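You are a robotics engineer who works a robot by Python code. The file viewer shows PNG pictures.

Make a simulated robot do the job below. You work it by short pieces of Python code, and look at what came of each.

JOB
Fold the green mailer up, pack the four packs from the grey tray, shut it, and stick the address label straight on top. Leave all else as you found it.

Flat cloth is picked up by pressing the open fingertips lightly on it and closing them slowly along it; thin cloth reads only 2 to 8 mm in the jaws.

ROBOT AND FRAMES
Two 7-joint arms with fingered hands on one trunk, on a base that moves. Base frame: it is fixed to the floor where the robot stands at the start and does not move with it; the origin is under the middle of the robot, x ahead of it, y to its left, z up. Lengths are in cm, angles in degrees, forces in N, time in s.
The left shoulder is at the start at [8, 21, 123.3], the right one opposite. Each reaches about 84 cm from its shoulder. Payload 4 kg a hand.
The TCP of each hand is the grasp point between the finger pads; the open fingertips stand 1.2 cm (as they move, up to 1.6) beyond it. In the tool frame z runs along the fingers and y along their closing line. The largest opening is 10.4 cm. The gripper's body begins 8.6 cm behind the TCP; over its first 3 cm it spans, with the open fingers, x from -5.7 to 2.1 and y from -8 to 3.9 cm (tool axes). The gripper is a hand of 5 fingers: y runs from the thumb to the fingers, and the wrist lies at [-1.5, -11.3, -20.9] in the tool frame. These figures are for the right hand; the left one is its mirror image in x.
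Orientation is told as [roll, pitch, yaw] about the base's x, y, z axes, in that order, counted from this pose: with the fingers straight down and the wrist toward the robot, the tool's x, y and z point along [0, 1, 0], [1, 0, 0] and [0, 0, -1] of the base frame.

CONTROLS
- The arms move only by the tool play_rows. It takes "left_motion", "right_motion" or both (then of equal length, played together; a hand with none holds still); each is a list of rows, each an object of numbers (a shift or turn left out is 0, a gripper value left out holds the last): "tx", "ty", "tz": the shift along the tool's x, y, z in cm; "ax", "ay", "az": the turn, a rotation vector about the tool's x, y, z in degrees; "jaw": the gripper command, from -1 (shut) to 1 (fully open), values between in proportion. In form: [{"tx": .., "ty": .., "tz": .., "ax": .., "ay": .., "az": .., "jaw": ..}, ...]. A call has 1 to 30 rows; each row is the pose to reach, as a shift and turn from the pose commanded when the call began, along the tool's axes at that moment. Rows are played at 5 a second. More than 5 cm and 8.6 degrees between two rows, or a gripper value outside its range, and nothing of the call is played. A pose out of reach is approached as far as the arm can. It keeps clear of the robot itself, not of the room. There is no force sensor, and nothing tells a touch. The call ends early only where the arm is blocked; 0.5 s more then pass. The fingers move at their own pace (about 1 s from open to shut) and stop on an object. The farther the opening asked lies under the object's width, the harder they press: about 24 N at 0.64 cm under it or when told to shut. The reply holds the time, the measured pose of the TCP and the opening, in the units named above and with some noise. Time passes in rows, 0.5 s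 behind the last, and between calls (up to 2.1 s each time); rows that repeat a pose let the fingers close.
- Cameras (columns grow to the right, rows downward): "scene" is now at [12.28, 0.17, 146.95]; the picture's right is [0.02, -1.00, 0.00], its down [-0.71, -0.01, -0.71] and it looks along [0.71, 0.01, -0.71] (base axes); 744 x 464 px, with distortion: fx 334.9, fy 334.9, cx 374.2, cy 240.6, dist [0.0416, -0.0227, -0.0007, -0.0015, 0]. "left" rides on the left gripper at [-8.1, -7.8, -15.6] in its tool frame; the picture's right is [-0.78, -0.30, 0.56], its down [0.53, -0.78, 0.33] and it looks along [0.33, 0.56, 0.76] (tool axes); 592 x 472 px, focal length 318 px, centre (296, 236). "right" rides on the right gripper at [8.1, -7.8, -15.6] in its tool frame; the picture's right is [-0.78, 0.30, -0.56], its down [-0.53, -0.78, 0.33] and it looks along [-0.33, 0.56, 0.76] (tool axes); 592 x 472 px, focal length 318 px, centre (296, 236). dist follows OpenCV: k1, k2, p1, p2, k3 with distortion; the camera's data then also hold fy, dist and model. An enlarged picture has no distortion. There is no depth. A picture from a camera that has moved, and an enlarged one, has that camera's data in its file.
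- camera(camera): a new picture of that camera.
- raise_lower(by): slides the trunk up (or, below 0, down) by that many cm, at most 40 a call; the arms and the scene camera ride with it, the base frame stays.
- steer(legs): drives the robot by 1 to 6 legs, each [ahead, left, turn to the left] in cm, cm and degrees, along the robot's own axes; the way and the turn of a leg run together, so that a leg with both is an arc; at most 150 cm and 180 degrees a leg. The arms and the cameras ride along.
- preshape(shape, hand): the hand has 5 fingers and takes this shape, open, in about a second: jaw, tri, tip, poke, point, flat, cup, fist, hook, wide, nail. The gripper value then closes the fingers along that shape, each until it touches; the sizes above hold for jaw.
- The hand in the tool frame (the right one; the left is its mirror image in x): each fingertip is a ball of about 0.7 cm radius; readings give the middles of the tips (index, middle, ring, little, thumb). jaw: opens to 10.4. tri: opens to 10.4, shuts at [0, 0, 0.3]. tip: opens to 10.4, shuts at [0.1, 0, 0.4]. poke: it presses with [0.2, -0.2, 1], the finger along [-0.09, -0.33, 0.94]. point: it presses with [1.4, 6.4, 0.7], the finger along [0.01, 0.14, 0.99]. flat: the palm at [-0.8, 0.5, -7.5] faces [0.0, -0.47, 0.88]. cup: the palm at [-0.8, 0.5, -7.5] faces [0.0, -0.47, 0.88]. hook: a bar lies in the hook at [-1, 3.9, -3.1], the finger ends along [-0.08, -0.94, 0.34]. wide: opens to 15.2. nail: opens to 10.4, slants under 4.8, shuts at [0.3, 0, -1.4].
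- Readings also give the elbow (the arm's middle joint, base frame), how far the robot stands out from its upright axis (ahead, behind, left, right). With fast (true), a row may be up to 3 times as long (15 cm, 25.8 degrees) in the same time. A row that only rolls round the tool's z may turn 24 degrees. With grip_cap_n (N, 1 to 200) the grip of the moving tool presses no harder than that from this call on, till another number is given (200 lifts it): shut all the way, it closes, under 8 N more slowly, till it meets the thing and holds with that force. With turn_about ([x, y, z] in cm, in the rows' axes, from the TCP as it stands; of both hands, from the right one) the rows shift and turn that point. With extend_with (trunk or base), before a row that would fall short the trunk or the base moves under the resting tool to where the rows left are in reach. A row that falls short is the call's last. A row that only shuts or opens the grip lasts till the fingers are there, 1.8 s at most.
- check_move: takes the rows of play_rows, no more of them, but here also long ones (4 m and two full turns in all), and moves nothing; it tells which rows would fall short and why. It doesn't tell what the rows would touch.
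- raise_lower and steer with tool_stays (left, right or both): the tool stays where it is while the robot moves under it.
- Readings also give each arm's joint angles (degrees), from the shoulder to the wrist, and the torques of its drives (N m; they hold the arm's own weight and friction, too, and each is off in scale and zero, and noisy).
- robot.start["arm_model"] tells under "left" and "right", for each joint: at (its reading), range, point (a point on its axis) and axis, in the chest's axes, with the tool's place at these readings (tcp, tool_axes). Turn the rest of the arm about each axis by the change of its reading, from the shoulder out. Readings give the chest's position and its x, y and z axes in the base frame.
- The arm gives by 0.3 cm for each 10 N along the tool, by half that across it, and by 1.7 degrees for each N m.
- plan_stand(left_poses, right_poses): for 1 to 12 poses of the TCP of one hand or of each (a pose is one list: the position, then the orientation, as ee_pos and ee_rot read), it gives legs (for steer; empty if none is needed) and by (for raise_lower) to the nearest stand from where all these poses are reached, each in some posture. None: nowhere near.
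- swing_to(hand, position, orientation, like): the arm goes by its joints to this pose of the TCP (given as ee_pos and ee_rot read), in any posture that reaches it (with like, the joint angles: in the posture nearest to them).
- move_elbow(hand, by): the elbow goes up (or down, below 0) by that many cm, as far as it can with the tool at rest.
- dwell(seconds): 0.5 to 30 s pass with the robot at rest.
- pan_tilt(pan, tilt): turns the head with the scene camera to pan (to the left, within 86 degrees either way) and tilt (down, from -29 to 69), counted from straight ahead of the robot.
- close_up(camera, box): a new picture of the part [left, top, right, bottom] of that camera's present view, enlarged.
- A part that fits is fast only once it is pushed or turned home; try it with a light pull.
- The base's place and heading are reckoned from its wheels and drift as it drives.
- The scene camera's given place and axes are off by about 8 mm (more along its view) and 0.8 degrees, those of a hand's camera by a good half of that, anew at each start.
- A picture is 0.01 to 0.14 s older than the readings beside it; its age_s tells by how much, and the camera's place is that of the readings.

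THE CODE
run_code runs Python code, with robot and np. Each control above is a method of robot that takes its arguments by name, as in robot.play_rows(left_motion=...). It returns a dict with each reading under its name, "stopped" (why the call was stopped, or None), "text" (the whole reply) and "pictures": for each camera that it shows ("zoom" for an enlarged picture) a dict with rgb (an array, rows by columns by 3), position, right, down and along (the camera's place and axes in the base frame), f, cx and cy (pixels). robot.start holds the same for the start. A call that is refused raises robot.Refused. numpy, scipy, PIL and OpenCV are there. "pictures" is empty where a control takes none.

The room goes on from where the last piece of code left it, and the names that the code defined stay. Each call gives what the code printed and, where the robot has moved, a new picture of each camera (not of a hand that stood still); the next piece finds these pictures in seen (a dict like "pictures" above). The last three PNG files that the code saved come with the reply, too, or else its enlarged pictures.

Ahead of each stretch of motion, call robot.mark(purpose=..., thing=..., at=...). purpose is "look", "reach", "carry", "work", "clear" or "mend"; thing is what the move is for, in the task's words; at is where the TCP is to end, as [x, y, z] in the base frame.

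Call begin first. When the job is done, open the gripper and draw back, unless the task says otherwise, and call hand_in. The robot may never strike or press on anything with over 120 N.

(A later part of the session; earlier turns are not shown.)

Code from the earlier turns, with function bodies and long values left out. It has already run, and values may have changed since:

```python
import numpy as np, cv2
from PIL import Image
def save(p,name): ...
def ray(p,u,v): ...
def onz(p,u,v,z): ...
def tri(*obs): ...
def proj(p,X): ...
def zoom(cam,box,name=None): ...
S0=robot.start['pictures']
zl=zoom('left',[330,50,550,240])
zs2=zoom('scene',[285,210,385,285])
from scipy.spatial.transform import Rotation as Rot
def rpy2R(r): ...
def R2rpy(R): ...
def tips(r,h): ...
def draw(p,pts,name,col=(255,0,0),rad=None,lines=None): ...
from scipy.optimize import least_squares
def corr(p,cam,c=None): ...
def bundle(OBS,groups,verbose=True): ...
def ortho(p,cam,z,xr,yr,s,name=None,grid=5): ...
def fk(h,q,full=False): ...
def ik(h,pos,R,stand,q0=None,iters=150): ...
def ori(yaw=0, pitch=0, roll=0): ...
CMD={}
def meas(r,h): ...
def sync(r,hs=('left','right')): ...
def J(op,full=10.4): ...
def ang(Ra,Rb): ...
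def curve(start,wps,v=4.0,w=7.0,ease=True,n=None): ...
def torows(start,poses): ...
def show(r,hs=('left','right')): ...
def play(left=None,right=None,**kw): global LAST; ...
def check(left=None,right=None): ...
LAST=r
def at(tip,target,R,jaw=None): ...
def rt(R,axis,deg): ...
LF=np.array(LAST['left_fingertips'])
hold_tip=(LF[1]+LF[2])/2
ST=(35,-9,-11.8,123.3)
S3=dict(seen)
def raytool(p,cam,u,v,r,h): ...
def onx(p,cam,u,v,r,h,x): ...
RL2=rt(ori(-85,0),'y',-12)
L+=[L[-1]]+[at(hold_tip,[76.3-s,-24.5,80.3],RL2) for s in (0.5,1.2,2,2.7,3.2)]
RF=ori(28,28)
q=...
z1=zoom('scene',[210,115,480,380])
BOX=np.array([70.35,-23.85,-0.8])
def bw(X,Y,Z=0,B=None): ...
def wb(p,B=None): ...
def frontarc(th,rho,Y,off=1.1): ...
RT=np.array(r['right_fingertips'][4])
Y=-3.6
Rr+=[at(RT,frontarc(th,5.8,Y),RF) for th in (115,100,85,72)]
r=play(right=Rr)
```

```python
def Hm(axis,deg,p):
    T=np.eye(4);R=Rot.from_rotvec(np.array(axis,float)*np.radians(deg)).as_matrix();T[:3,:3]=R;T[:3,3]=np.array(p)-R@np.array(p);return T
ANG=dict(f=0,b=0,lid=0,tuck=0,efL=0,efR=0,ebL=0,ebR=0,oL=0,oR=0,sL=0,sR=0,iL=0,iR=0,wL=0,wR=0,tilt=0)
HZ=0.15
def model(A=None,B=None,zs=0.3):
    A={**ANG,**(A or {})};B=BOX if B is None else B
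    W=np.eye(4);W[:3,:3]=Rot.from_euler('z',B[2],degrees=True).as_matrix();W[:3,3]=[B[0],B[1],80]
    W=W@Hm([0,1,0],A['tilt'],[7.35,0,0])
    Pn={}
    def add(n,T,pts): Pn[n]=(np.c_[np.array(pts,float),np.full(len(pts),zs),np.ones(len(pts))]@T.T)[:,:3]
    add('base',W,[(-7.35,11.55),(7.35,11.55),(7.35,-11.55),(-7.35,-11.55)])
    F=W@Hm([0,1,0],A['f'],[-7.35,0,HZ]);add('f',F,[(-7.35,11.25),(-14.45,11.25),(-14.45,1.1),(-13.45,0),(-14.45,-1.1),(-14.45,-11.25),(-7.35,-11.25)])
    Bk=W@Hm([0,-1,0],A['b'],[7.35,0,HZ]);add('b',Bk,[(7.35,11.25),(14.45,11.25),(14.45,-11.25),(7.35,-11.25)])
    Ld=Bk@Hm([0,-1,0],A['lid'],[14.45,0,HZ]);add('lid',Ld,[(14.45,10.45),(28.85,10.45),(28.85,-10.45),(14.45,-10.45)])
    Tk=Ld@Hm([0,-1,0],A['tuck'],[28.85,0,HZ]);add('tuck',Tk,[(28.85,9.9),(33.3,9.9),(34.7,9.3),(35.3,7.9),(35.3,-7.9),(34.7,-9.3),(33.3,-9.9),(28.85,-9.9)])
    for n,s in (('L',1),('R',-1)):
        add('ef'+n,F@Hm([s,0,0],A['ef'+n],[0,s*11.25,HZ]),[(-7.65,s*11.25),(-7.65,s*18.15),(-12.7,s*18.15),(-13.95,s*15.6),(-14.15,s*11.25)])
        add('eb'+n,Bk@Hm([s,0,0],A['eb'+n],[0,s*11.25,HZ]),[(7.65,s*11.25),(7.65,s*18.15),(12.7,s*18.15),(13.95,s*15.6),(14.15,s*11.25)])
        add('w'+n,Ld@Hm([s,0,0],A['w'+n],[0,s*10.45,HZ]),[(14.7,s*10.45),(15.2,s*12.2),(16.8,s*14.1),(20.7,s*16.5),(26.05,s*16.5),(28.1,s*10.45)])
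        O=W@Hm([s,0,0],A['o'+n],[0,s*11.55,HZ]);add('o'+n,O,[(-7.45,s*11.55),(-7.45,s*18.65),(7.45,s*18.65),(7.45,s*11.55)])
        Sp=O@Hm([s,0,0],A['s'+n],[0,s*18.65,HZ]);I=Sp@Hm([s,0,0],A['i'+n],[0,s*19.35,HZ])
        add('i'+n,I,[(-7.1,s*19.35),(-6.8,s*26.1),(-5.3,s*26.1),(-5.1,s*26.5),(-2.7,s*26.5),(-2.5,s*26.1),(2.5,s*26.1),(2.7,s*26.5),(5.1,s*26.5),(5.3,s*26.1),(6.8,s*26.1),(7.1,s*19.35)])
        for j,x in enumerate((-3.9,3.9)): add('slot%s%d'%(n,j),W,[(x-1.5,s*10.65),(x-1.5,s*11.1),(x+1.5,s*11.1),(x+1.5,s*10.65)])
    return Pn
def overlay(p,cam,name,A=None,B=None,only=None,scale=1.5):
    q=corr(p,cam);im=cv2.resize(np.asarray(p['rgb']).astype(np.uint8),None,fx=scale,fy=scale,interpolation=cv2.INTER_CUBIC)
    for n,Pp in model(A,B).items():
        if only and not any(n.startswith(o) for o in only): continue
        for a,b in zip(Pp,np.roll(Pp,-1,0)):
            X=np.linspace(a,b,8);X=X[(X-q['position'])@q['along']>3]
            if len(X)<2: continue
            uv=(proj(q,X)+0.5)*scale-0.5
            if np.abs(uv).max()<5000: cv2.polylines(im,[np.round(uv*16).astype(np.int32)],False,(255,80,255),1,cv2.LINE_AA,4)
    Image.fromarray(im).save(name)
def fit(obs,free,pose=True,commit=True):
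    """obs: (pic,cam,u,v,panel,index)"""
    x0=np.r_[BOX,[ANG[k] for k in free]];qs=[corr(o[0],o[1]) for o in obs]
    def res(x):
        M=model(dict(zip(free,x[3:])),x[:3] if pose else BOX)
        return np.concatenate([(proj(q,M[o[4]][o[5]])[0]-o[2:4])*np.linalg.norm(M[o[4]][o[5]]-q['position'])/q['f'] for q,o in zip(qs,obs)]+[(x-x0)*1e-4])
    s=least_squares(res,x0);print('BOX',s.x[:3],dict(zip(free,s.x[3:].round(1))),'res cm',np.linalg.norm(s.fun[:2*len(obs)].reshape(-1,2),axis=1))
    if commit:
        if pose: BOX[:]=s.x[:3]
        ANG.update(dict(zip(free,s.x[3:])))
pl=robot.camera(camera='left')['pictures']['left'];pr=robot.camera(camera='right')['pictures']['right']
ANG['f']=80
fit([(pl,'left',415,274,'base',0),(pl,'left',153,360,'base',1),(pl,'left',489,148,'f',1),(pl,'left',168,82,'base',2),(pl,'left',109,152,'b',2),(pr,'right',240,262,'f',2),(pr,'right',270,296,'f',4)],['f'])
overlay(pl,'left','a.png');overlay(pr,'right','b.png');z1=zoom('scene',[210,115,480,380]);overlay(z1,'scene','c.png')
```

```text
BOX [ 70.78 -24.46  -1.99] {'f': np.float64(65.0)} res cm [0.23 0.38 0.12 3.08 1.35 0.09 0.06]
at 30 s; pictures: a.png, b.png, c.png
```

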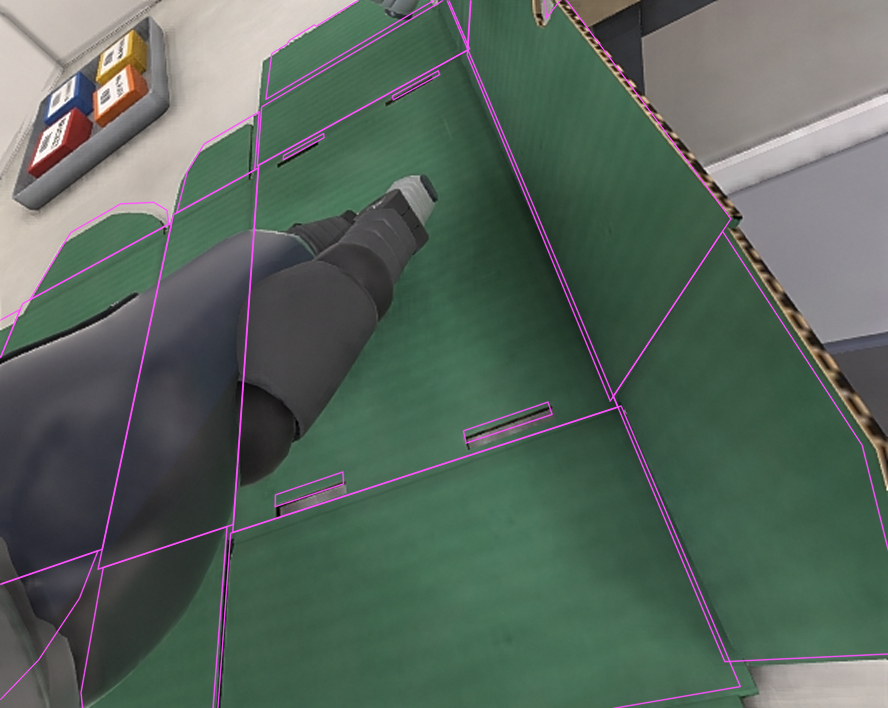

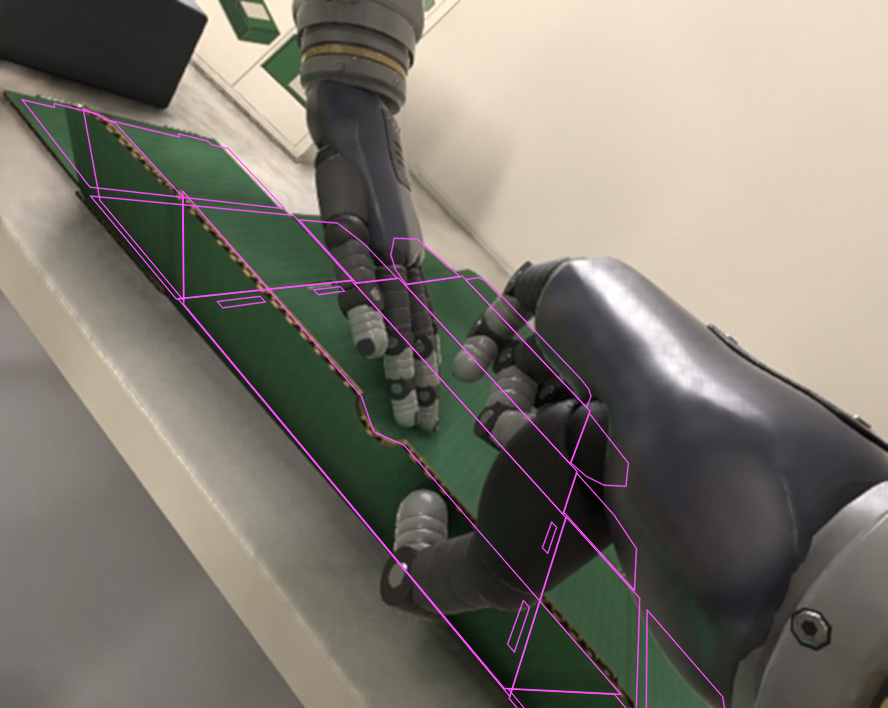

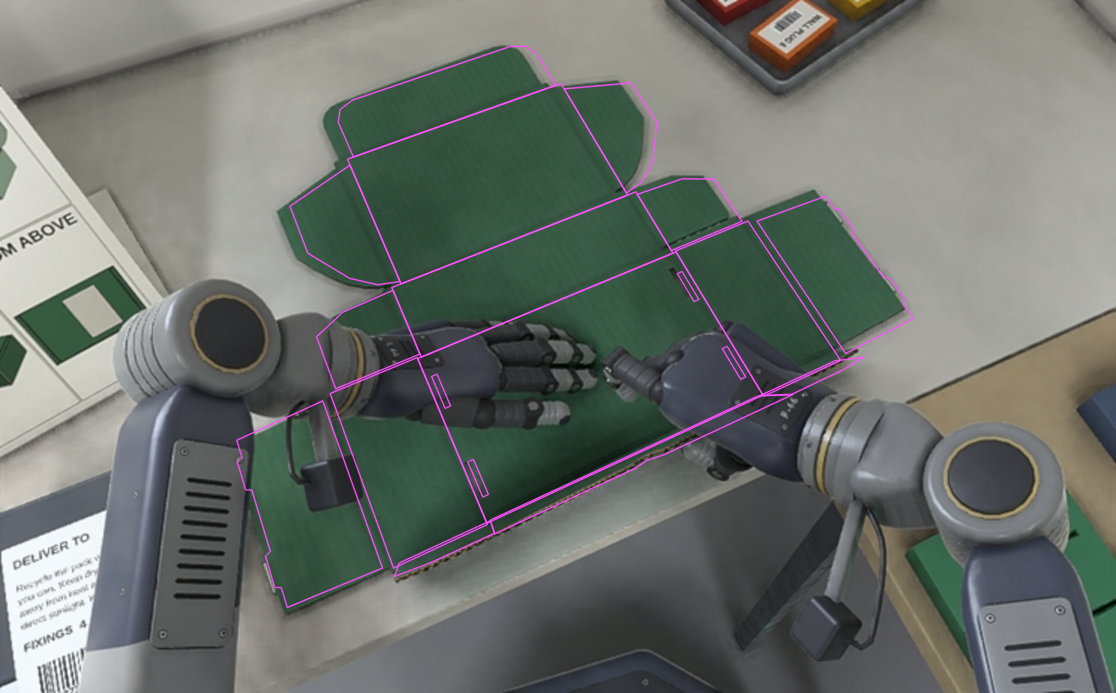

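```python
fit([(pl,'left',415,274,'base',0),(pl,'left',153,360,'base',1),(pl,'left',490,146,'f',1),(pl,'left',168,116,'base',2),(pr,'right',240,262,'f',2),(pr,'right',270,296,'f',4),
(z1,'scene',544,127,'iR',10),(z1,'scene',603,211,'iR',1),(z1,'scene',191,409,'iL',1),(z1,'scene',185,141,'wL',4),(z1,'scene',413,54,'wR',4)],['f'])
t=wb(tips(r,'right')[4]);th=np.radians(ANG['f']);print(t,'thumb dist from mid plane',-(t[0]+7.35)*np.sin(th)-(t[2]-0.15)*np.cos(th))
overlay(z1,'scene','c.png')
za=zoom('right',[220,290,340,410],'a.png')
print(r['right_joint torques'],r['right_fingertips'],tips(r,'left'))
```

```text
BOX [ 70.95 -24.13  -0.76] {'f': np.float64(65.0)} res cm [0.02 0.25 0.08 0.16 0.04 0.15 0.12 0.43 0.07 0.22 0.06]
[-10.62  -3.31   5.67] thumb dist from mid plane 0.6345804905938675
[-0.97, -0.84, 0.03, 5.7, 0.84, 0.21, 0.05] [[0.1, 3.03, -1.43], [-0.87, -0.45, -4.74], [-2.46, -0.7, -5.48], [-3.62, -0.77, -6.2], [0.07, -3.09, -1.5]] [[ 69.95 -24.04  81.36]
 [ 72.28 -25.02  80.78]
 [ 74.29 -23.95  80.75]
 [ 76.43 -21.31  81.06]
 [ 67.54 -20.33  84.43]]
at 30 s; pictures: c.png, a.png
```

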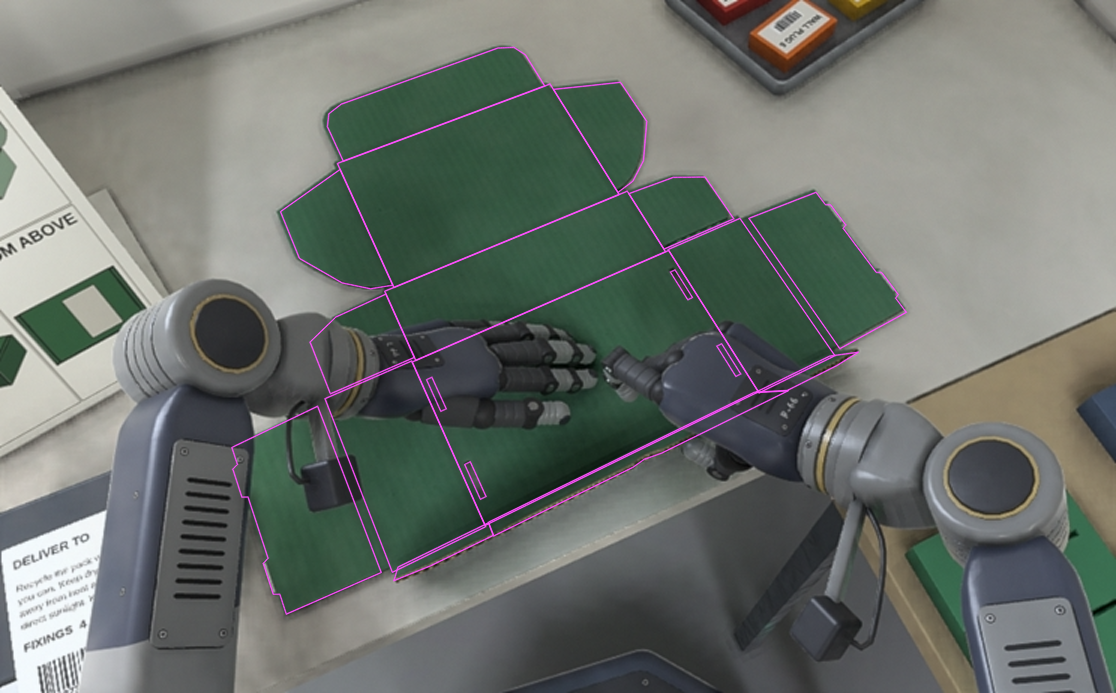

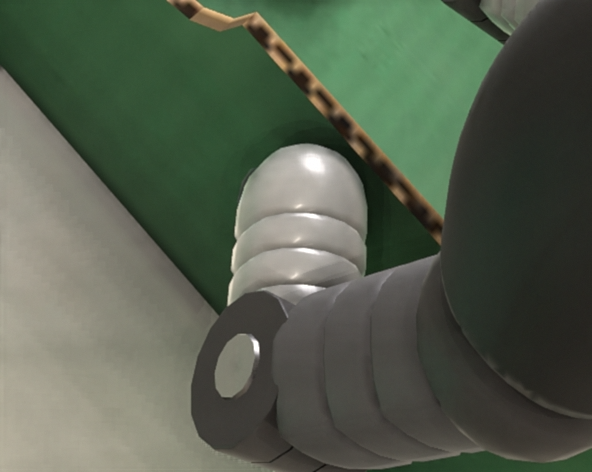

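```python
Y=-3.4
robot.mark(purpose='work',thing='green mailer front wall',at=list(at(RT,frontarc(30,5.8,Y),RF)[0]))
Rr=[at(RT,frontarc(th,5.8,Y),RF) for th in (55,43,32,25)]
L=[(CMD['left'][0],CMD['left'][1])]*4+curve(CMD['left'],[at(hold_tip,[73.3,-24.4,81.6],RL2),at(hold_tip,[77.2,-23,81.6],RL2),at(hold_tip,[77.5,-22.8,80.2],RL2)],v=2,ease=False)
r=play(left=L,right=Rr)
print(tips(r,'right'),tips(r,'left'))
pl=seen['left'] if False else r['pictures']['left'];pr=r['pictures']['right']
overlay(pr,'right','b.png',A={'f':45})
```

```text
t 31.7 stopped None chest z 123.16
  left [ 73.91 -12.81  78.68] [-12.4, -1.0, -85.4] err [-0.2   0.04  0.16] 1.2deg w 0.0 elbow [51.1, 9.1, 93.46] q [-4.6, 11.5, -2.5, 84.7, 39.7, -89.6, -60.4]
  right [ 60.83 -25.77  82.18] [-0.2, -27.7, 28.1] err [-0.16 -0.01  0.13] 0.3deg w 4.69 elbow [19.11, -20.89, 102.43] q [14.8, -42.4, 5.1, 115.0, 74.3, -55.6, -94.3]
[[ 62.56 -24.73  84.85]
 [ 59.09 -27.69  86.28]
 [ 59.18 -29.42  86.71]
 [ 59.38 -30.63  87.32]
 [ 57.77 -27.32  82.07]] [[ 73.95 -22.2   81.21]
 [ 76.14 -23.48  80.77]
 [ 78.33 -22.33  80.68]
 [ 80.4  -19.58  80.8 ]
 [ 71.53 -18.5   84.21]]
Traceback (most recent call last):
  File "code32", line 8, in <module>
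    pl=seen['left'] if False else r['pictures']['left'];pr=r['pictures']['right']
                                  ~~~~~~~~~~~~~^^^^^^^^
KeyError: 'left'
at 32 s; pictures: scene, right, left
```

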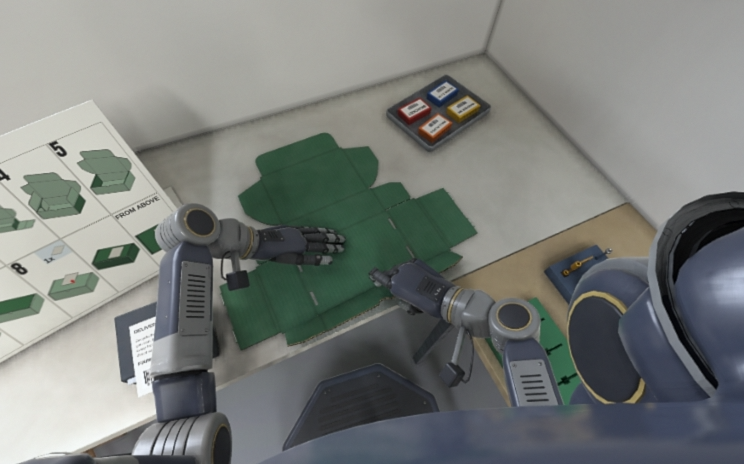

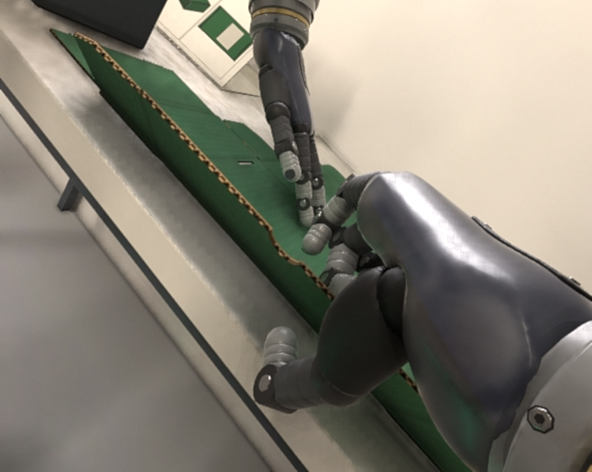

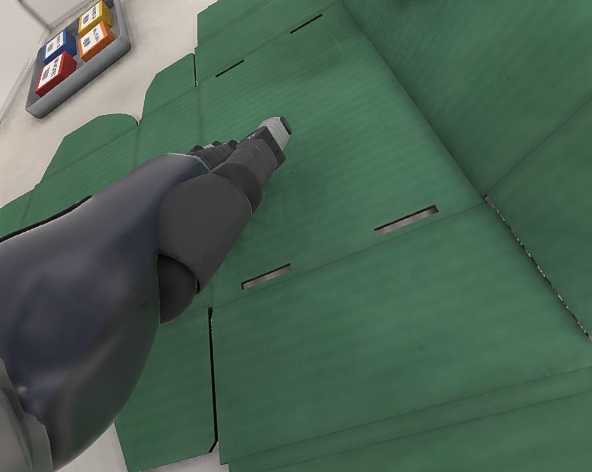

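```python
r=LAST
pr=seen['right'];pl=seen['left']
fit([(pl,'left',486,196,'base',0),(pl,'left',211,307,'base',1),(pr,'right',270,231,'f',2),(pr,'right',300,264,'f',4),(pr,'right',77,33,'efL',2)],['f'],commit=False)
fit([(pr,'right',270,231,'f',2),(pr,'right',300,264,'f',4),(pr,'right',77,33,'efL',2)],['f'],pose=False)
overlay(pr,'right','b.png')
za=zoom('right',[260,210,380,330],'a.png')
z1=zoom('scene',[340,240,460,330],'c.png')
```

```text
BOX [ 70.99 -24.24  -0.56] {'f': np.float64(46.4)} res cm [0.27 0.26 0.02 0.02 0.23]
BOX [ 70.95 -24.13  -0.76] {'f': np.float64(46.7)} res cm [0.14 0.15 0.09]
at 32 s; pictures: b.png, a.png, c.png
```

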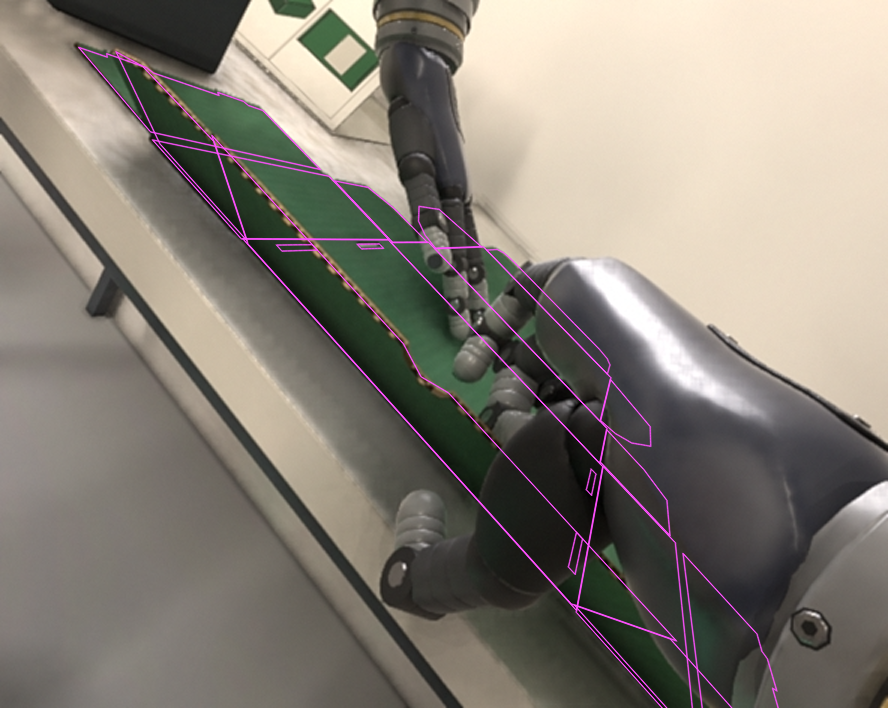

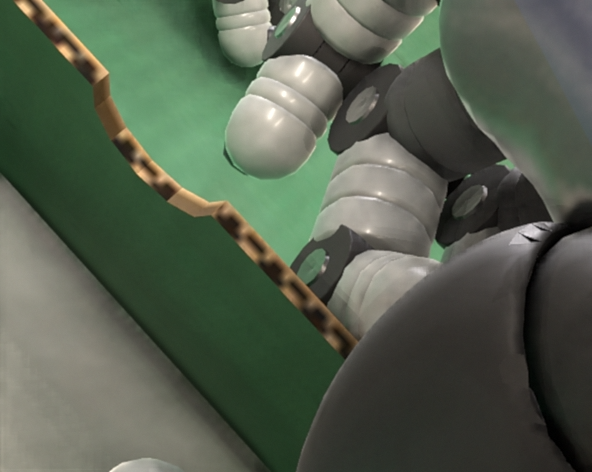

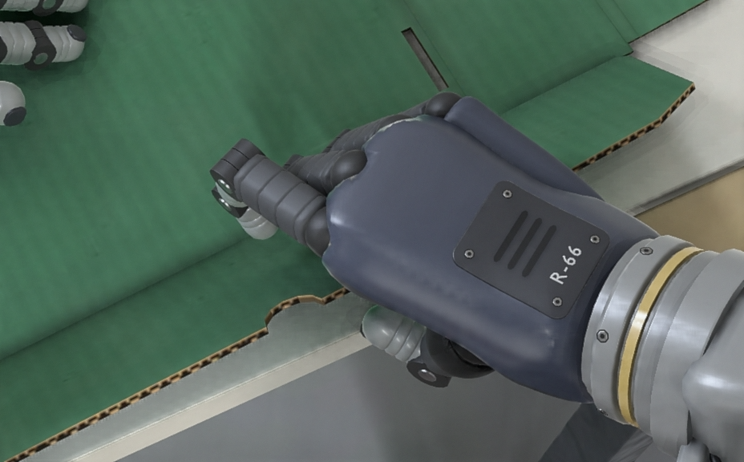

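```python
robot.mark(purpose='work',thing='green mailer front wall',at=list(at(RT,frontarc(168,5.8,Y),RF)[0]))
Rr=[at(RT,frontarc(th,5.7,Y,0.95),RF) for th in (40,58,76,94,110,125,140,153,163,168,168,168)]
Rr+=[at(RT,frontarc(th,rho,Y),RF) for th,rho in ((155,5.8),(135,5.8),(115,5.9),(95,6.2),(78,6.6),(64,7.0))]
r=play(right=Rr)
print(tips(r,'right'),tips(r,'left'))
pr=robot.camera(camera='right')['pictures']['right'];pl=robot.camera(camera='left')['pictures']['left']
```

```text
t 35.8 stopped None chest z 123.26
  right [ 62.6  -25.87  86.63] [-0.2, -27.7, 28.1] err [-0.05 -0.09  0.23] 0.3deg w 4.77 elbow [19.75, -21.92, 101.83] q [14.1, -40.5, 4.2, 123.0, 67.5, -57.4, -82.6]
[[ 64.33 -24.83  89.3 ]
 [ 60.86 -27.79  90.73]
 [ 60.95 -29.52  91.16]
 [ 61.15 -30.73  91.77]
 [ 59.57 -27.36  86.38]] [[ 74.53 -22.25  81.43]
 [ 76.83 -23.18  80.74]
 [ 78.9  -22.24  80.73]
 [ 80.9  -19.48  80.98]
 [ 72.   -18.52  84.33]]
at 36 s; pictures: scene, right, left
```

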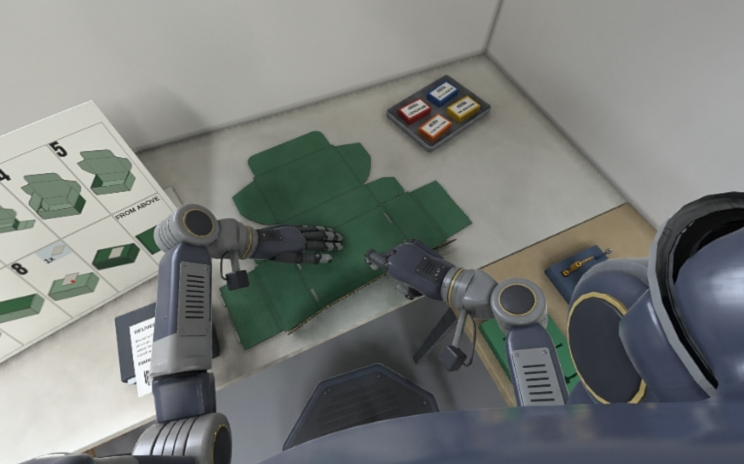

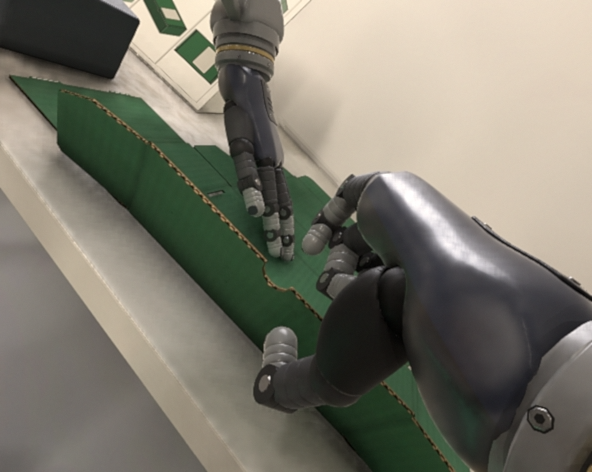

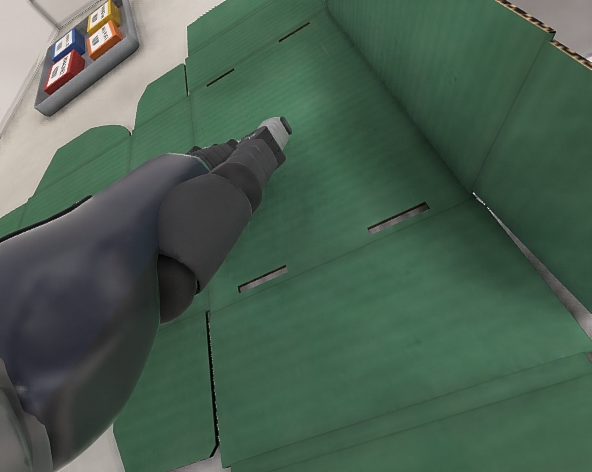

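```python
z1=zoom('scene',[210,115,480,380],'a.png')
ortho(z1,'scene',80.3,(48,108),(-58,8),16,'b.png');
print(r['left_ee_pos'],r['left_ee_rot'],CMD['left'][0],r['left_joint torques'])
```

```text
[74.32, -12.83, 78.78] [-12.1, -1.4, -84.5] [ 74.11 -12.85  78.52] [-0.84, 3.25, -0.46, 3.05, -0.09, -0.55, -0.12]
at 36 s; pictures: a.png, b.png
```

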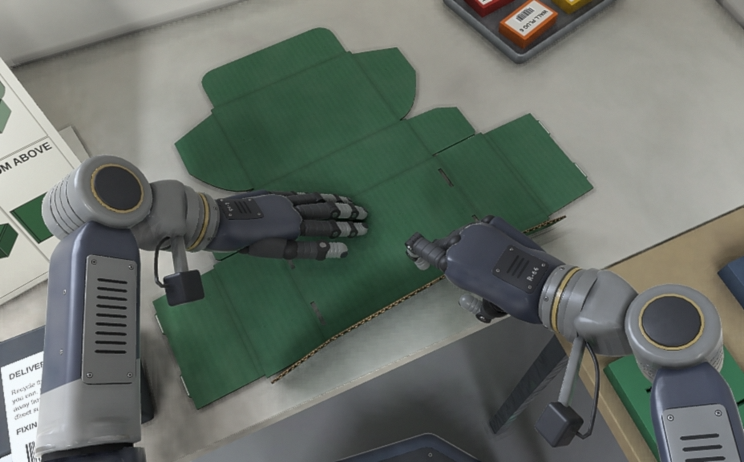

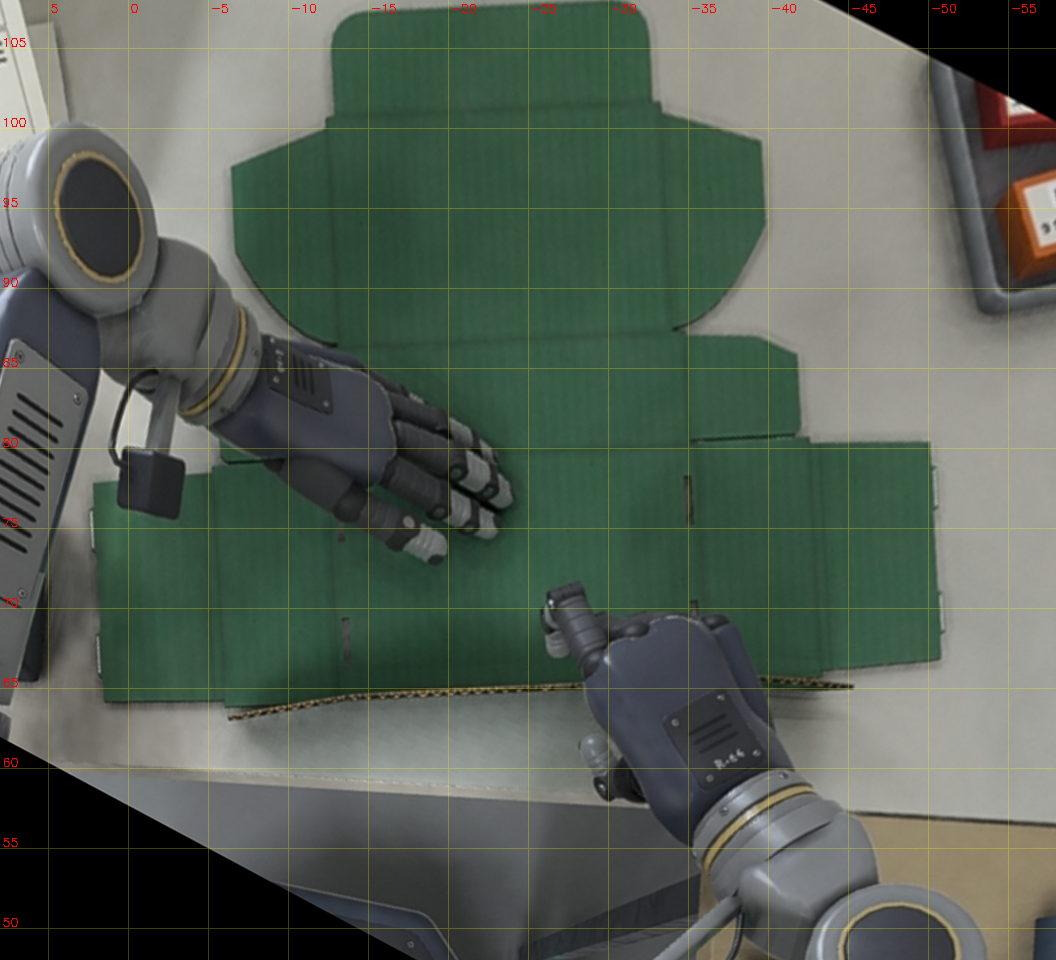

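```python
fit([(pl,'left',472,193,'base',0),(pl,'left',209,311,'base',1),(pl,'left',552,33,'f',1),(pr,'right',266,261,'f',2),(pr,'right',294,290,'f',4),(pr,'right',60,91,'efL',2),
(z1,'scene',530,113,'iR',10),(z1,'scene',593,187,'iR',1),(z1,'scene',198,408,'iL',1),(z1,'scene',176,145,'wL',4),(z1,'scene',398,47,'wR',4),(z1,'scene',566,216,'efR',2),(z1,'scene',271,382,'efL',2)],['f','efL','efR'])
overlay(pl,'left','a.png');overlay(pr,'right','b.png')
za=zoom('left',[430,150,592,350],'c.png')
```

```text
BOX [ 72.21 -24.42   2.89] {'f': np.float64(72.3), 'efL': np.float64(-7.5), 'efR': np.float64(-7.4)} res cm [0.38 0.33 0.26 0.21 0.09 0.28 0.05 0.15 0.13 0.18 0.14 0.04 0.14]
at 36 s; pictures: a.png, b.png, c.png
```

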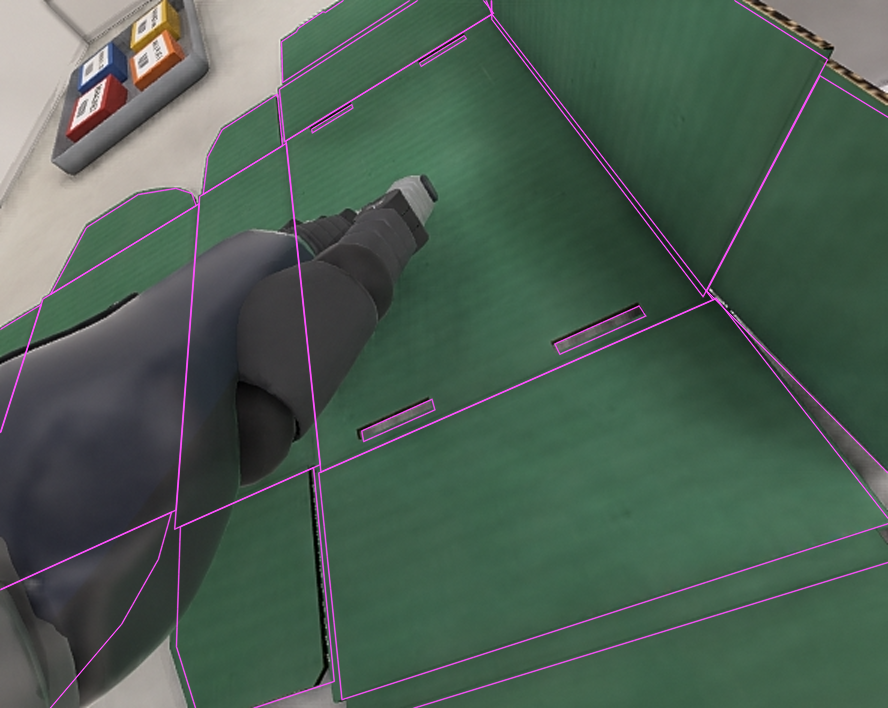

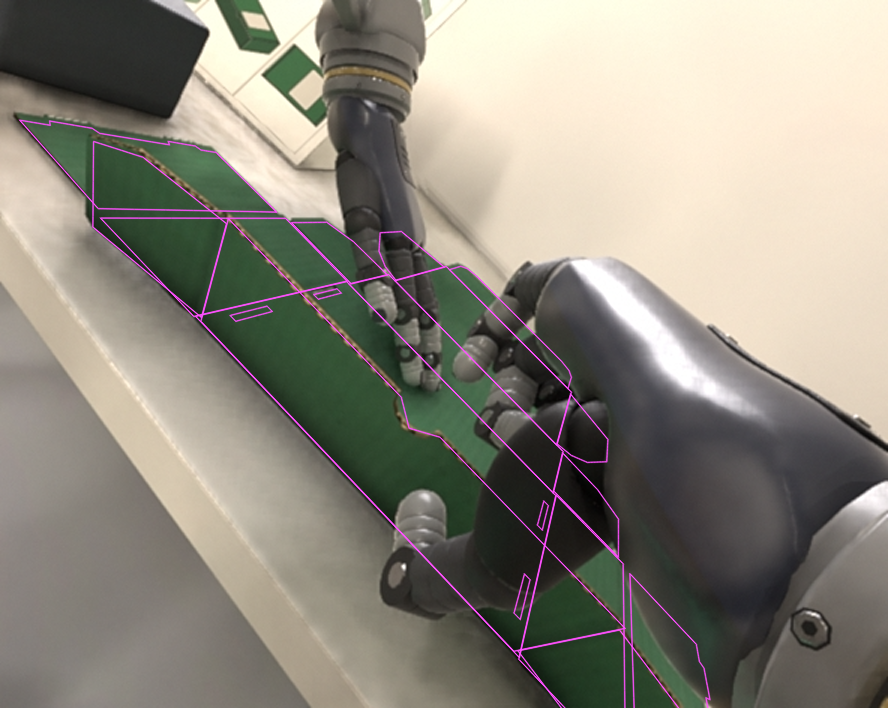

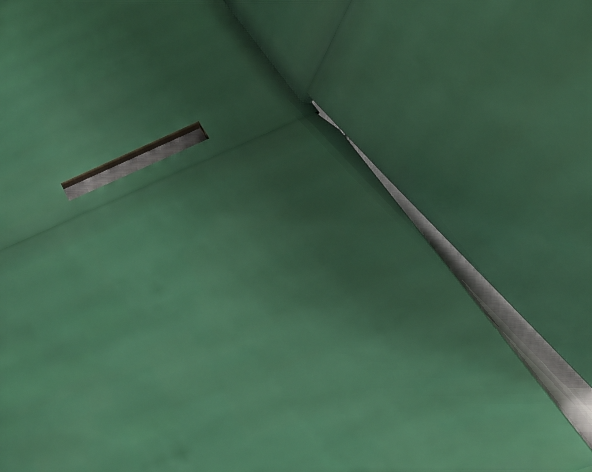

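```python
ps=corr(robot.camera(camera='scene')['pictures']['scene'],'scene');sc=corr(S0['scene'],'scene')
print('sheet top right',tri((sc,366,108),(ps,91,101)),'bottom right',tri((sc,371,217),(ps,206,247)))
print('sheet bottom left',onz(sc,212,226,80),'top left',onz(sc,203,112,tri((sc,366,108),(ps,91,101))[0][2]))
s3=corr(S3['scene'],'scene')
zs2c=corr(zs2,'scene');zlc=corr(zl,'left')
for n,a,b,c in [('disp far left',(232,78),(60,210),(114,318)),('far right',(512,98),(305,36),(189,291)),('near right',(477,284),(467,199),(209,344)),('near left',(174,260),(143,385),(122,382))]:
    print(n,tri((zs2c,*a),(zlc,*b),(s3,*c)))
print([onz(s3,u,v,87.3) for u,v in [(114,318),(189,291),(122,382)]])
```

```text
sheet top right (array([101.52,   3.88, 106.96]), [0.05, 0.05]) bottom right (array([87.62,  1.85, 80.56]), [0.05, 0.05])
sheet bottom left [82.18 46.74 80.  ] top left [ 95.72  45.02 106.96]
disp far left (array([76.91, 16.66, 87.36]), [0.07, 0.12, 0.1])
far right (array([76.03,  4.97, 87.42]), [0.1, 0.07, 0.06])
near right (array([66.21,  5.2 , 86.42]), [0.51, 0.05, 0.47])
near left (array([66.39, 17.34, 87.36]), [0.01, 0.13, 0.13])
[array([77.06, 16.77, 87.3 ]), array([76.04,  5.02, 87.3 ]), array([66.29, 17.29, 87.3 ])]
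at 36 s; pictures: none, as the robot has not moved
```

```python
def iks(h,poses,stand=None,q=None,step=1):
    q=LAST[h+'_joint angles'] if q is None else q
    for a in poses[::step]:
        q,e,el=ik(h,a[0],a[1],stand or ST,q,60);P_,R_,pts,_=fk(h,q,True)
        print(np.array(a[0]),'q',q.round(),'e',round(e,1),'elb',el.round(),'wrist',(np.array(a[0])+a[1]@np.array([-1.5 if h=='right' else 1.5,-11.3,-20.9])).round())
iks('right',[(bw(-8.7,0,4.4),ori(3,18)),([63.5,-28,92],ori(3,10)),([64,-29.5,98.5],ori(3,5)),([64,-29.5,98.5],ori(3,-5)),([64,-29.5,81],ori(3,3))])
FA=np.array([0,0.88,0.47]);FA/=np.linalg.norm(FA)
def flatori(yaw,roll,pitch=0): return ori(yaw,pitch)@Rot.from_rotvec(FA*np.radians(roll)).as_matrix()
for roll in (-12,-60): print(roll,(LF-LF[1])@flatori(-90,roll).T)
iks('left',[at(LF[0],p,flatori(y,ro)) for p,y,ro in [([92,-12,82],-75,-12),([92,-15.5,82],-75,-12),([87,-15,92],-80,-40),([81,-15,94],-90,-60),([79,-26,86],-95,-60),([74,-26,86],-90,-40),([72,-26,83.5],-90,0)]])
```

```text
[ 63.53 -24.86  84.4 ] q [ 25. -51. -21. 125.  22. -29. -47.] e 0.0 elb [ 18. -17. 106.] wrist [ 46. -27. 101.]
[ 63.5 -28.   92. ] q [ 28. -38. -28. 141.   3. -63. -27.] e 0.0 elb [ 23. -19. 101.] wrist [ 49. -30. 111.]
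[ 64.  -29.5  98.5] q [  36.   -7.  -43.  146.    1. -100.   -9.] e 0.5 elb [ 34. -28.  94.] wrist [ 51. -32. 118.]
[ 64.  -29.5  98.5] q [  45.   16.  -59.  141.   14. -114.   12.] e 1.5 elb [ 41. -38.  94.] wrist [ 55. -31. 120.]
[ 64.  -29.5  81. ] q [ 36. -36. -25. 122.   9. -55. -37.] e 0.0 elb [ 25. -18. 100.] wrist [ 52. -32. 101.]
-12 [[-2.05  0.83  0.9 ]
 [ 0.    0.    0.  ]
 [ 2.3   1.03  0.11]
 [ 4.37  3.67  0.51]
 [-4.91  4.54  3.69]]
-60 [[-1.07  0.17  2.13]
 [ 0.    0.    0.  ]
 [ 1.25  1.77 -1.28]
 [ 1.98  5.   -1.98]
 [-2.46  2.99  6.59]]
[89.26 -2.77 79.5 ] q [ 13.  30.  -2.  63.  39. -87. -64.] e 0.0 elb [60. 10. 96.] wrist [ 90.  10. 100.]
[89.26 -6.27 79.5 ] q [ 13.  31. -11.  62.  42. -83. -59.] e 0.0 elb [61. 11. 97.] wrist [ 90.   6. 100.]
[82.06 -6.53 90.3 ] q [ 31.  35. -34.  76.  65. -99. -24.] e 0.0 elb [62. 16. 98.] wrist [ 89.   8. 108.]
[75.82 -6.52 93.63] q [ 49.  46. -67.  79.  94. -94.  -7.] e 0.0 elb [ 63.  24. 102.] wrist [ 88.   8. 108.]
[ 74.58 -17.1   85.63] q [ 28.  44. -70.  63.  94. -80. -14.] e 0.0 elb [ 66.  17. 101.] wrist [ 88.  -3. 100.]
[ 70.61 -16.8   84.3 ] q [ 40.  37. -80.  84.  78. -72. -15.] e 0.0 elb [62. 20. 99.] wrist [ 80.  -4. 102.]
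[ 73.15 -16.42  81.08] q [ 46.  33. -89.  94.  54. -64. -37.] e 0.0 elb [59. 21. 98.] wrist [ 75.  -5. 102.]
at 36 s; pictures: none, as the robot has not moved
```

```python
robot.mark(purpose='reach',thing='green mailer front wall',at=list(bw(-8.7,0,4.4)))
RP=ori(3,18)
Rr=curve(CMD['right'],[(bw(-9.9,0,8.3),RP)],w=6)
RW=flatori(-65,-12)
L=curve(CMD['left'],[at(LF[0],[75.5,-20.5,84],flatori(-84,-12)),at(LF[0],[88,-5,87],RW)])
check(left=L,right=Rr);iks('left',L,step=2)
r=play(left=L,right=Rr)
r=robot.preshape(shape='jaw',hand='right');LAST=r;print(r['right_fingertips'],tips(r,'right'))
```

```text
every row is in reach
left fingertips at the last pose, as now bent (base frame): [[87.8, -4.9, 86.6], [90.3, -4.7, 85.9], [91.7, -3.0, 86.0], [92.4, 0.4, 86.4], [83.9, -2.8, 89.6]]
right fingertips at the last pose, as now bent (base frame): [[64.7, -24.7, 90.6], [60.6, -25.9, 92.8], [60.1, -27.5, 93.4], [59.9, -28.6, 94.1], [58.9, -25.0, 88.8]]
[ 74.13 -12.26  79.75] q [ -0.  10.  -7.  88.  39. -90. -57.] e 0.0 elb [51.  9. 93.] wrist [ 78.  -0. 100.]
[74.8  -8.76 82.53] q [  7.   8.  -8.  97.  37. -93. -52.] e 0.0 elb [49. 10. 93.] wrist [ 77.   3. 103.]
[77.83 -3.63 83.94] q [ 18.  10. -10.  97.  39. -96. -52.] e 0.0 elb [50. 11. 93.] wrist [ 78.   9. 104.]
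[82.46  2.16 84.48] q [ 33.  17. -17.  90.  42. -96. -53.] e 0.0 elb [54. 13. 94.] wrist [ 82.  14. 105.]
t 39.7 stopped None chest z 123.16
  left [83.6   3.67 84.42] [-10.8, 0.8, -59.4] err [-0.1   0.06 -0.08] 0.4deg w 0.0 elbow [54.9, 9.77, 94.01] q [13.2, 19.2, 10.4, 88.0, 34.7, -100.7, -58.4]
  right [ 62.29 -24.91  88.35] [-0.2, -17.9, 3.3] err [-0.04  0.01  0.05] 0.3deg w 4.79 elbow [16.3, -19.14, 106.99] q [18.1, -53.4, -21.0, 133.7, 11.4, -32.1, -35.2]
[[0.68, 5.6, 0.29], [-1.08, 5.26, 0.45], [-2.93, 5.04, 0.23], [-4.33, 4.71, -1.37], [0.03, -5.95, 0.22]] [[ 67.66 -23.91  89.77]
 [ 67.49 -25.68  89.52]
 [ 67.32 -27.55  89.67]
 [ 66.6  -28.99  91.1 ]
 [ 56.7  -25.21  86.29]]
at 41 s; pictures: scene, right, left
```

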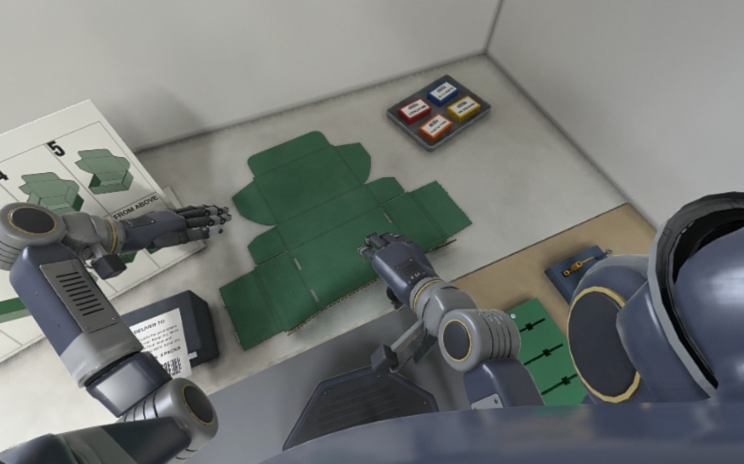

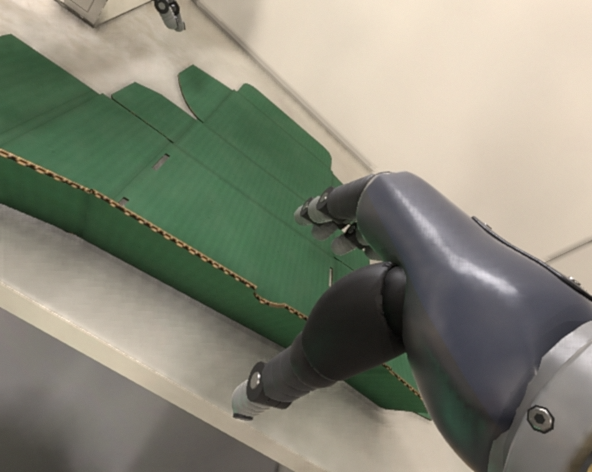

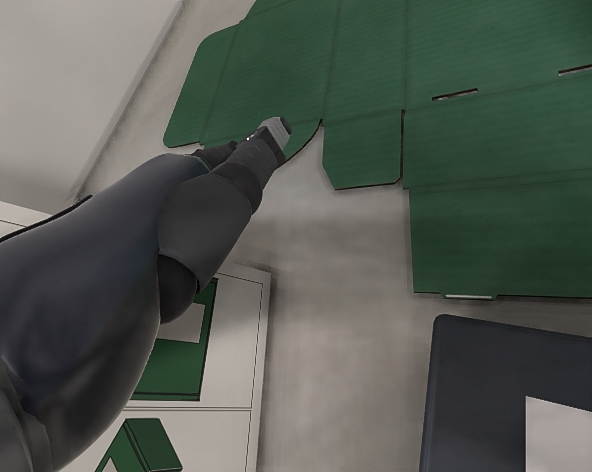

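```python
robot.mark(purpose='reach',thing='green mailer front wall',at=list(bw(-8.7,0,4.4)))
pp=bw(-8.72,0,4.4)
Rr=curve(CMD['right'],[(pp,RP,J(4))],v=1.5,ease=False)+[(pp,RP,-1)]
up=curve((pp,RP),[(pp+[0.3,-1.0,5],ori(3,15)),([64.5,-29.5,97.5],ori(3,6))],v=2.5)
check(right=Rr+up)
r=play(right=Rr,grip_cap_n=14)
if r['right_gripper_width']<1:
    robot.mark(purpose='work',thing='green mailer',at=[64.5,-29.5,97.5])
    r=play(right=up)
```

```text
right hand would fall short: row 11, 12 (row 11: the arm would meet the robot's body; short by 1.4 cm and 1.0 degrees; the last pose is in reach with the trunk moved by 5.0 cm; with extend_with the robot looks for a place from which the rows are in reach)
right fingertips at the last pose, as now bent (base frame): [[70.3, -28.6, 97.9], [70.4, -30.2, 97.8], [70.2, -32.0, 98.1], [69.9, -33.5, 99.9], [58.7, -29.8, 96.8]]
t 44.3 stopped None chest z 123.15
  right [ 63.61 -24.92  84.49] [-0.2, -17.9, 3.5] err [ 0.1  -0.06  0.09] 0.5deg w 0.0 elbow [17.06, -19.99, 104.57] q [16.9, -48.4, -19.4, 125.5, 13.9, -28.2, -35.2]
t 46.1 stopped None chest z 123.38
  right [ 64.25 -28.37  95.54] [-0.1, -8.1, 3.3] err [-0.25  1.13 -1.96] 2.1deg w 0.0 elbow [27.48, -23.78, 96.33] q [26.5, -22.7, -33.2, 144.6, -1.4, -81.0, -15.8]
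at 46 s; pictures: scene, right
```

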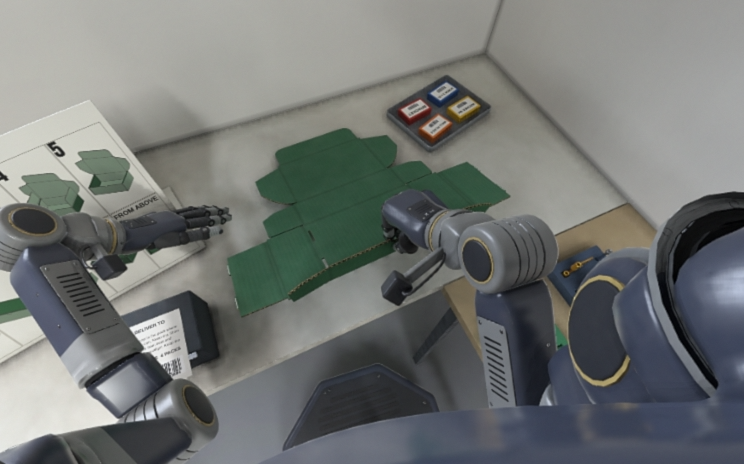

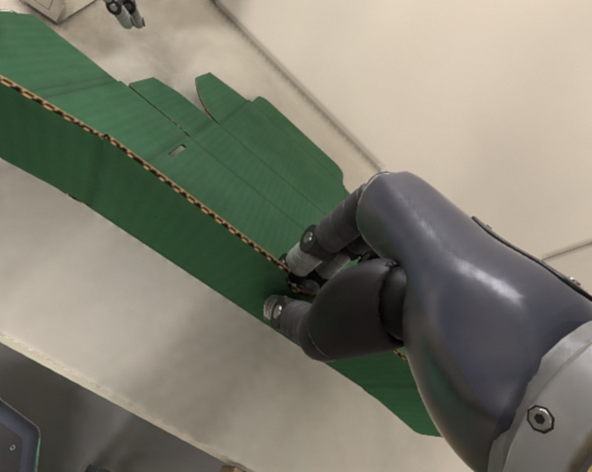

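```python
sync(r,['right']);print(r['text'][:400])
pl=robot.camera(camera='left')['pictures']['left'];save(pl,'a.png')
z1=zoom('scene',[210,115,520,330],'b.png')
zr=zoom('right',[90,0,350,200],'c.png')
```

```text
clock: 46.1
left_ee_pos: [83.55, 3.65, 84.43]
left_ee_rot: [-10.9, 0.8, -59.4]
left_gripper_width: 0.0
left_shape: flat
left_fingertips: [[-1.1, 9.44, -2.27], [1.13, 10.58, -1.88], [3.29, 9.67, -2.33], [5.42, 7.3, -3.24], [-3.93, 5.58, -4.7]]
left_joint angles: [13.2, 19.0, 10.4, 88.1, 34.7, -100.6, -58.4]
left_joint torques: [0.17, 7.59, 0.33, 5.66, 0.93, 0.18, -0.06]
left_elbow: [54.72, 10.06, 9
at 46 s; pictures: a.png, b.png, c.png
```

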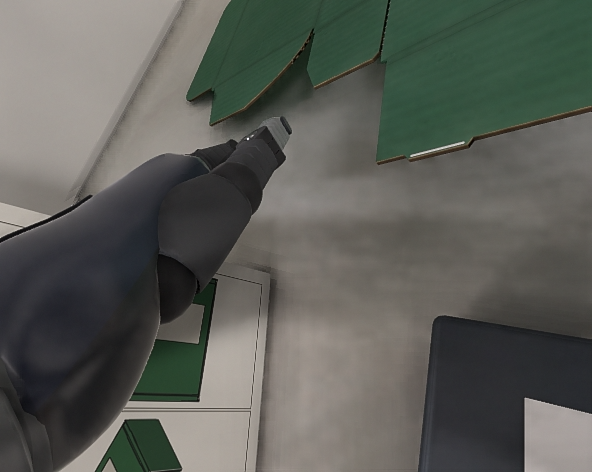

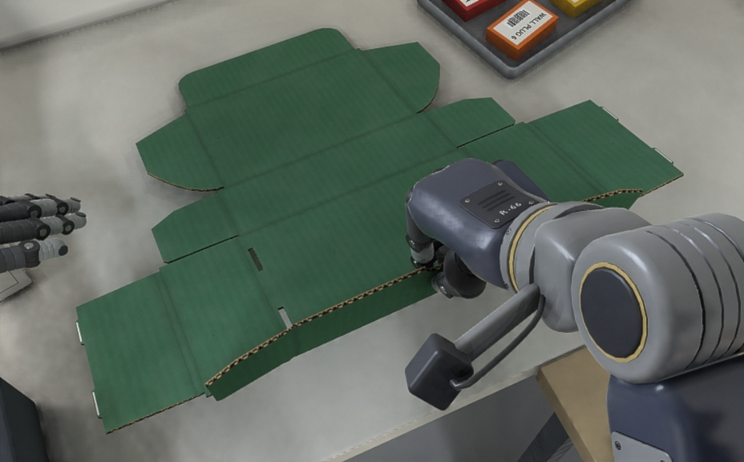

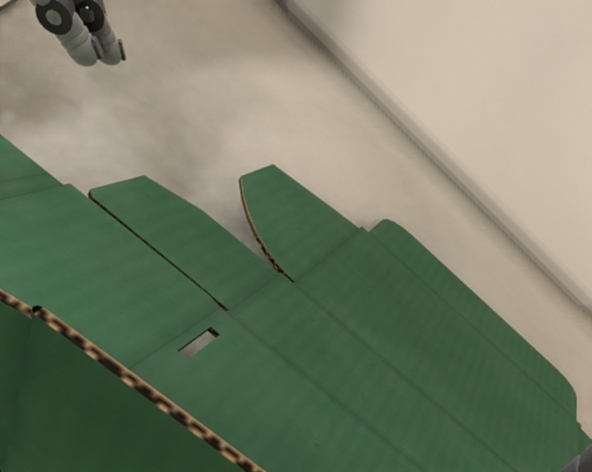

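```python
A_,B_,C_=corr(z1,'scene'),corr(pl,'left'),corr(zr,'right')
print('wing far corner',tri((A_,137,143),(B_,210,124),(C_,273,164)))
print('wing near corner',tri((A_,148,171),(B_,245,106),(C_,241,177)))
print('lid root',tri((A_,222,187),(B_,313,28),(C_,293,279)))
print('ear low',tri((A_,164,260),(B_,380,54),(C_,92,192)),'ear top',tri((A_,152,229),(B_,313,86),(C_,145,176)))
print('inner far',tri((A_,76,307),(B_,376,161)))
print('base back-left',tri((A_,239,235),(C_,226,307)))
print(tips(r,'right'),r['right_joint torques'])
```

```text
wing far corner (array([ 97.23, -12.47,  82.59]), [0.19, 0.14, 0.15])
wing near corner (array([ 92.19, -12.35,  83.9 ]), [0.2, 0.14, 0.11])
lid root (array([ 86.07, -18.07,  85.36]), [0.08, 0.11, 0.05])
ear low (array([ 79.72, -10.49,  87.23]), [0.22, 0.27, 0.05]) ear top (array([ 84.43, -10.52,  85.85]), [0.1, 0.04, 0.08])
inner far (array([79.02, -2.37, 87.27]), [0.07, 0.07])
base back-left (array([ 78.98, -17.24,  87.6 ]), [0.1, 0.1])
[[ 64.57 -27.68  95.21]
 [ 64.72 -29.51  95.31]
 [ 64.53 -30.97  95.42]
 [ 64.38 -32.56  96.74]
 [ 63.34 -28.29  95.1 ]] [-0.66, -0.04, -0.19, 4.94, 0.25, 1.3, 0.02]
at 46 s; pictures: none, as the robot has not moved
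```

```python
robot.mark(purpose='work',thing='green mailer',at=[64.3,-28.4,102.5])
r=robot.raise_lower(by=7,tool_stays='left');LAST=r;show(r);sync(r,['right'])
ST=(35,-9,-11.8,r['chest position'][2])
pl=robot.camera(camera='left')['pictures']['left']
z1=zoom('scene',[210,115,520,330],'b.png')
zr=zoom('right',[90,0,350,200],'c.png')
```

```text
t 47.8 stopped None chest z 130.23
  left [83.57  3.74 84.21] [-10.9, 0.8, -59.4] err [-0.13  0.13 -0.29] 0.4deg w 0.0 elbow [53.42, 9.42, 100.89] q [13.0, 15.7, 10.7, 78.2, 34.6, -90.0, -66.0]
  right [ 64.39 -28.48 102.65] [0.0, -8.1, 3.3] err [ 0.14 -0.11  7.11] 0.1deg w 0.0 elbow [27.57, -23.75, 103.33] q [27.0, -22.7, -33.8, 144.6, -1.6, -81.2, -15.8]
at 48 s; pictures: scene, right, b.png, c.png
```

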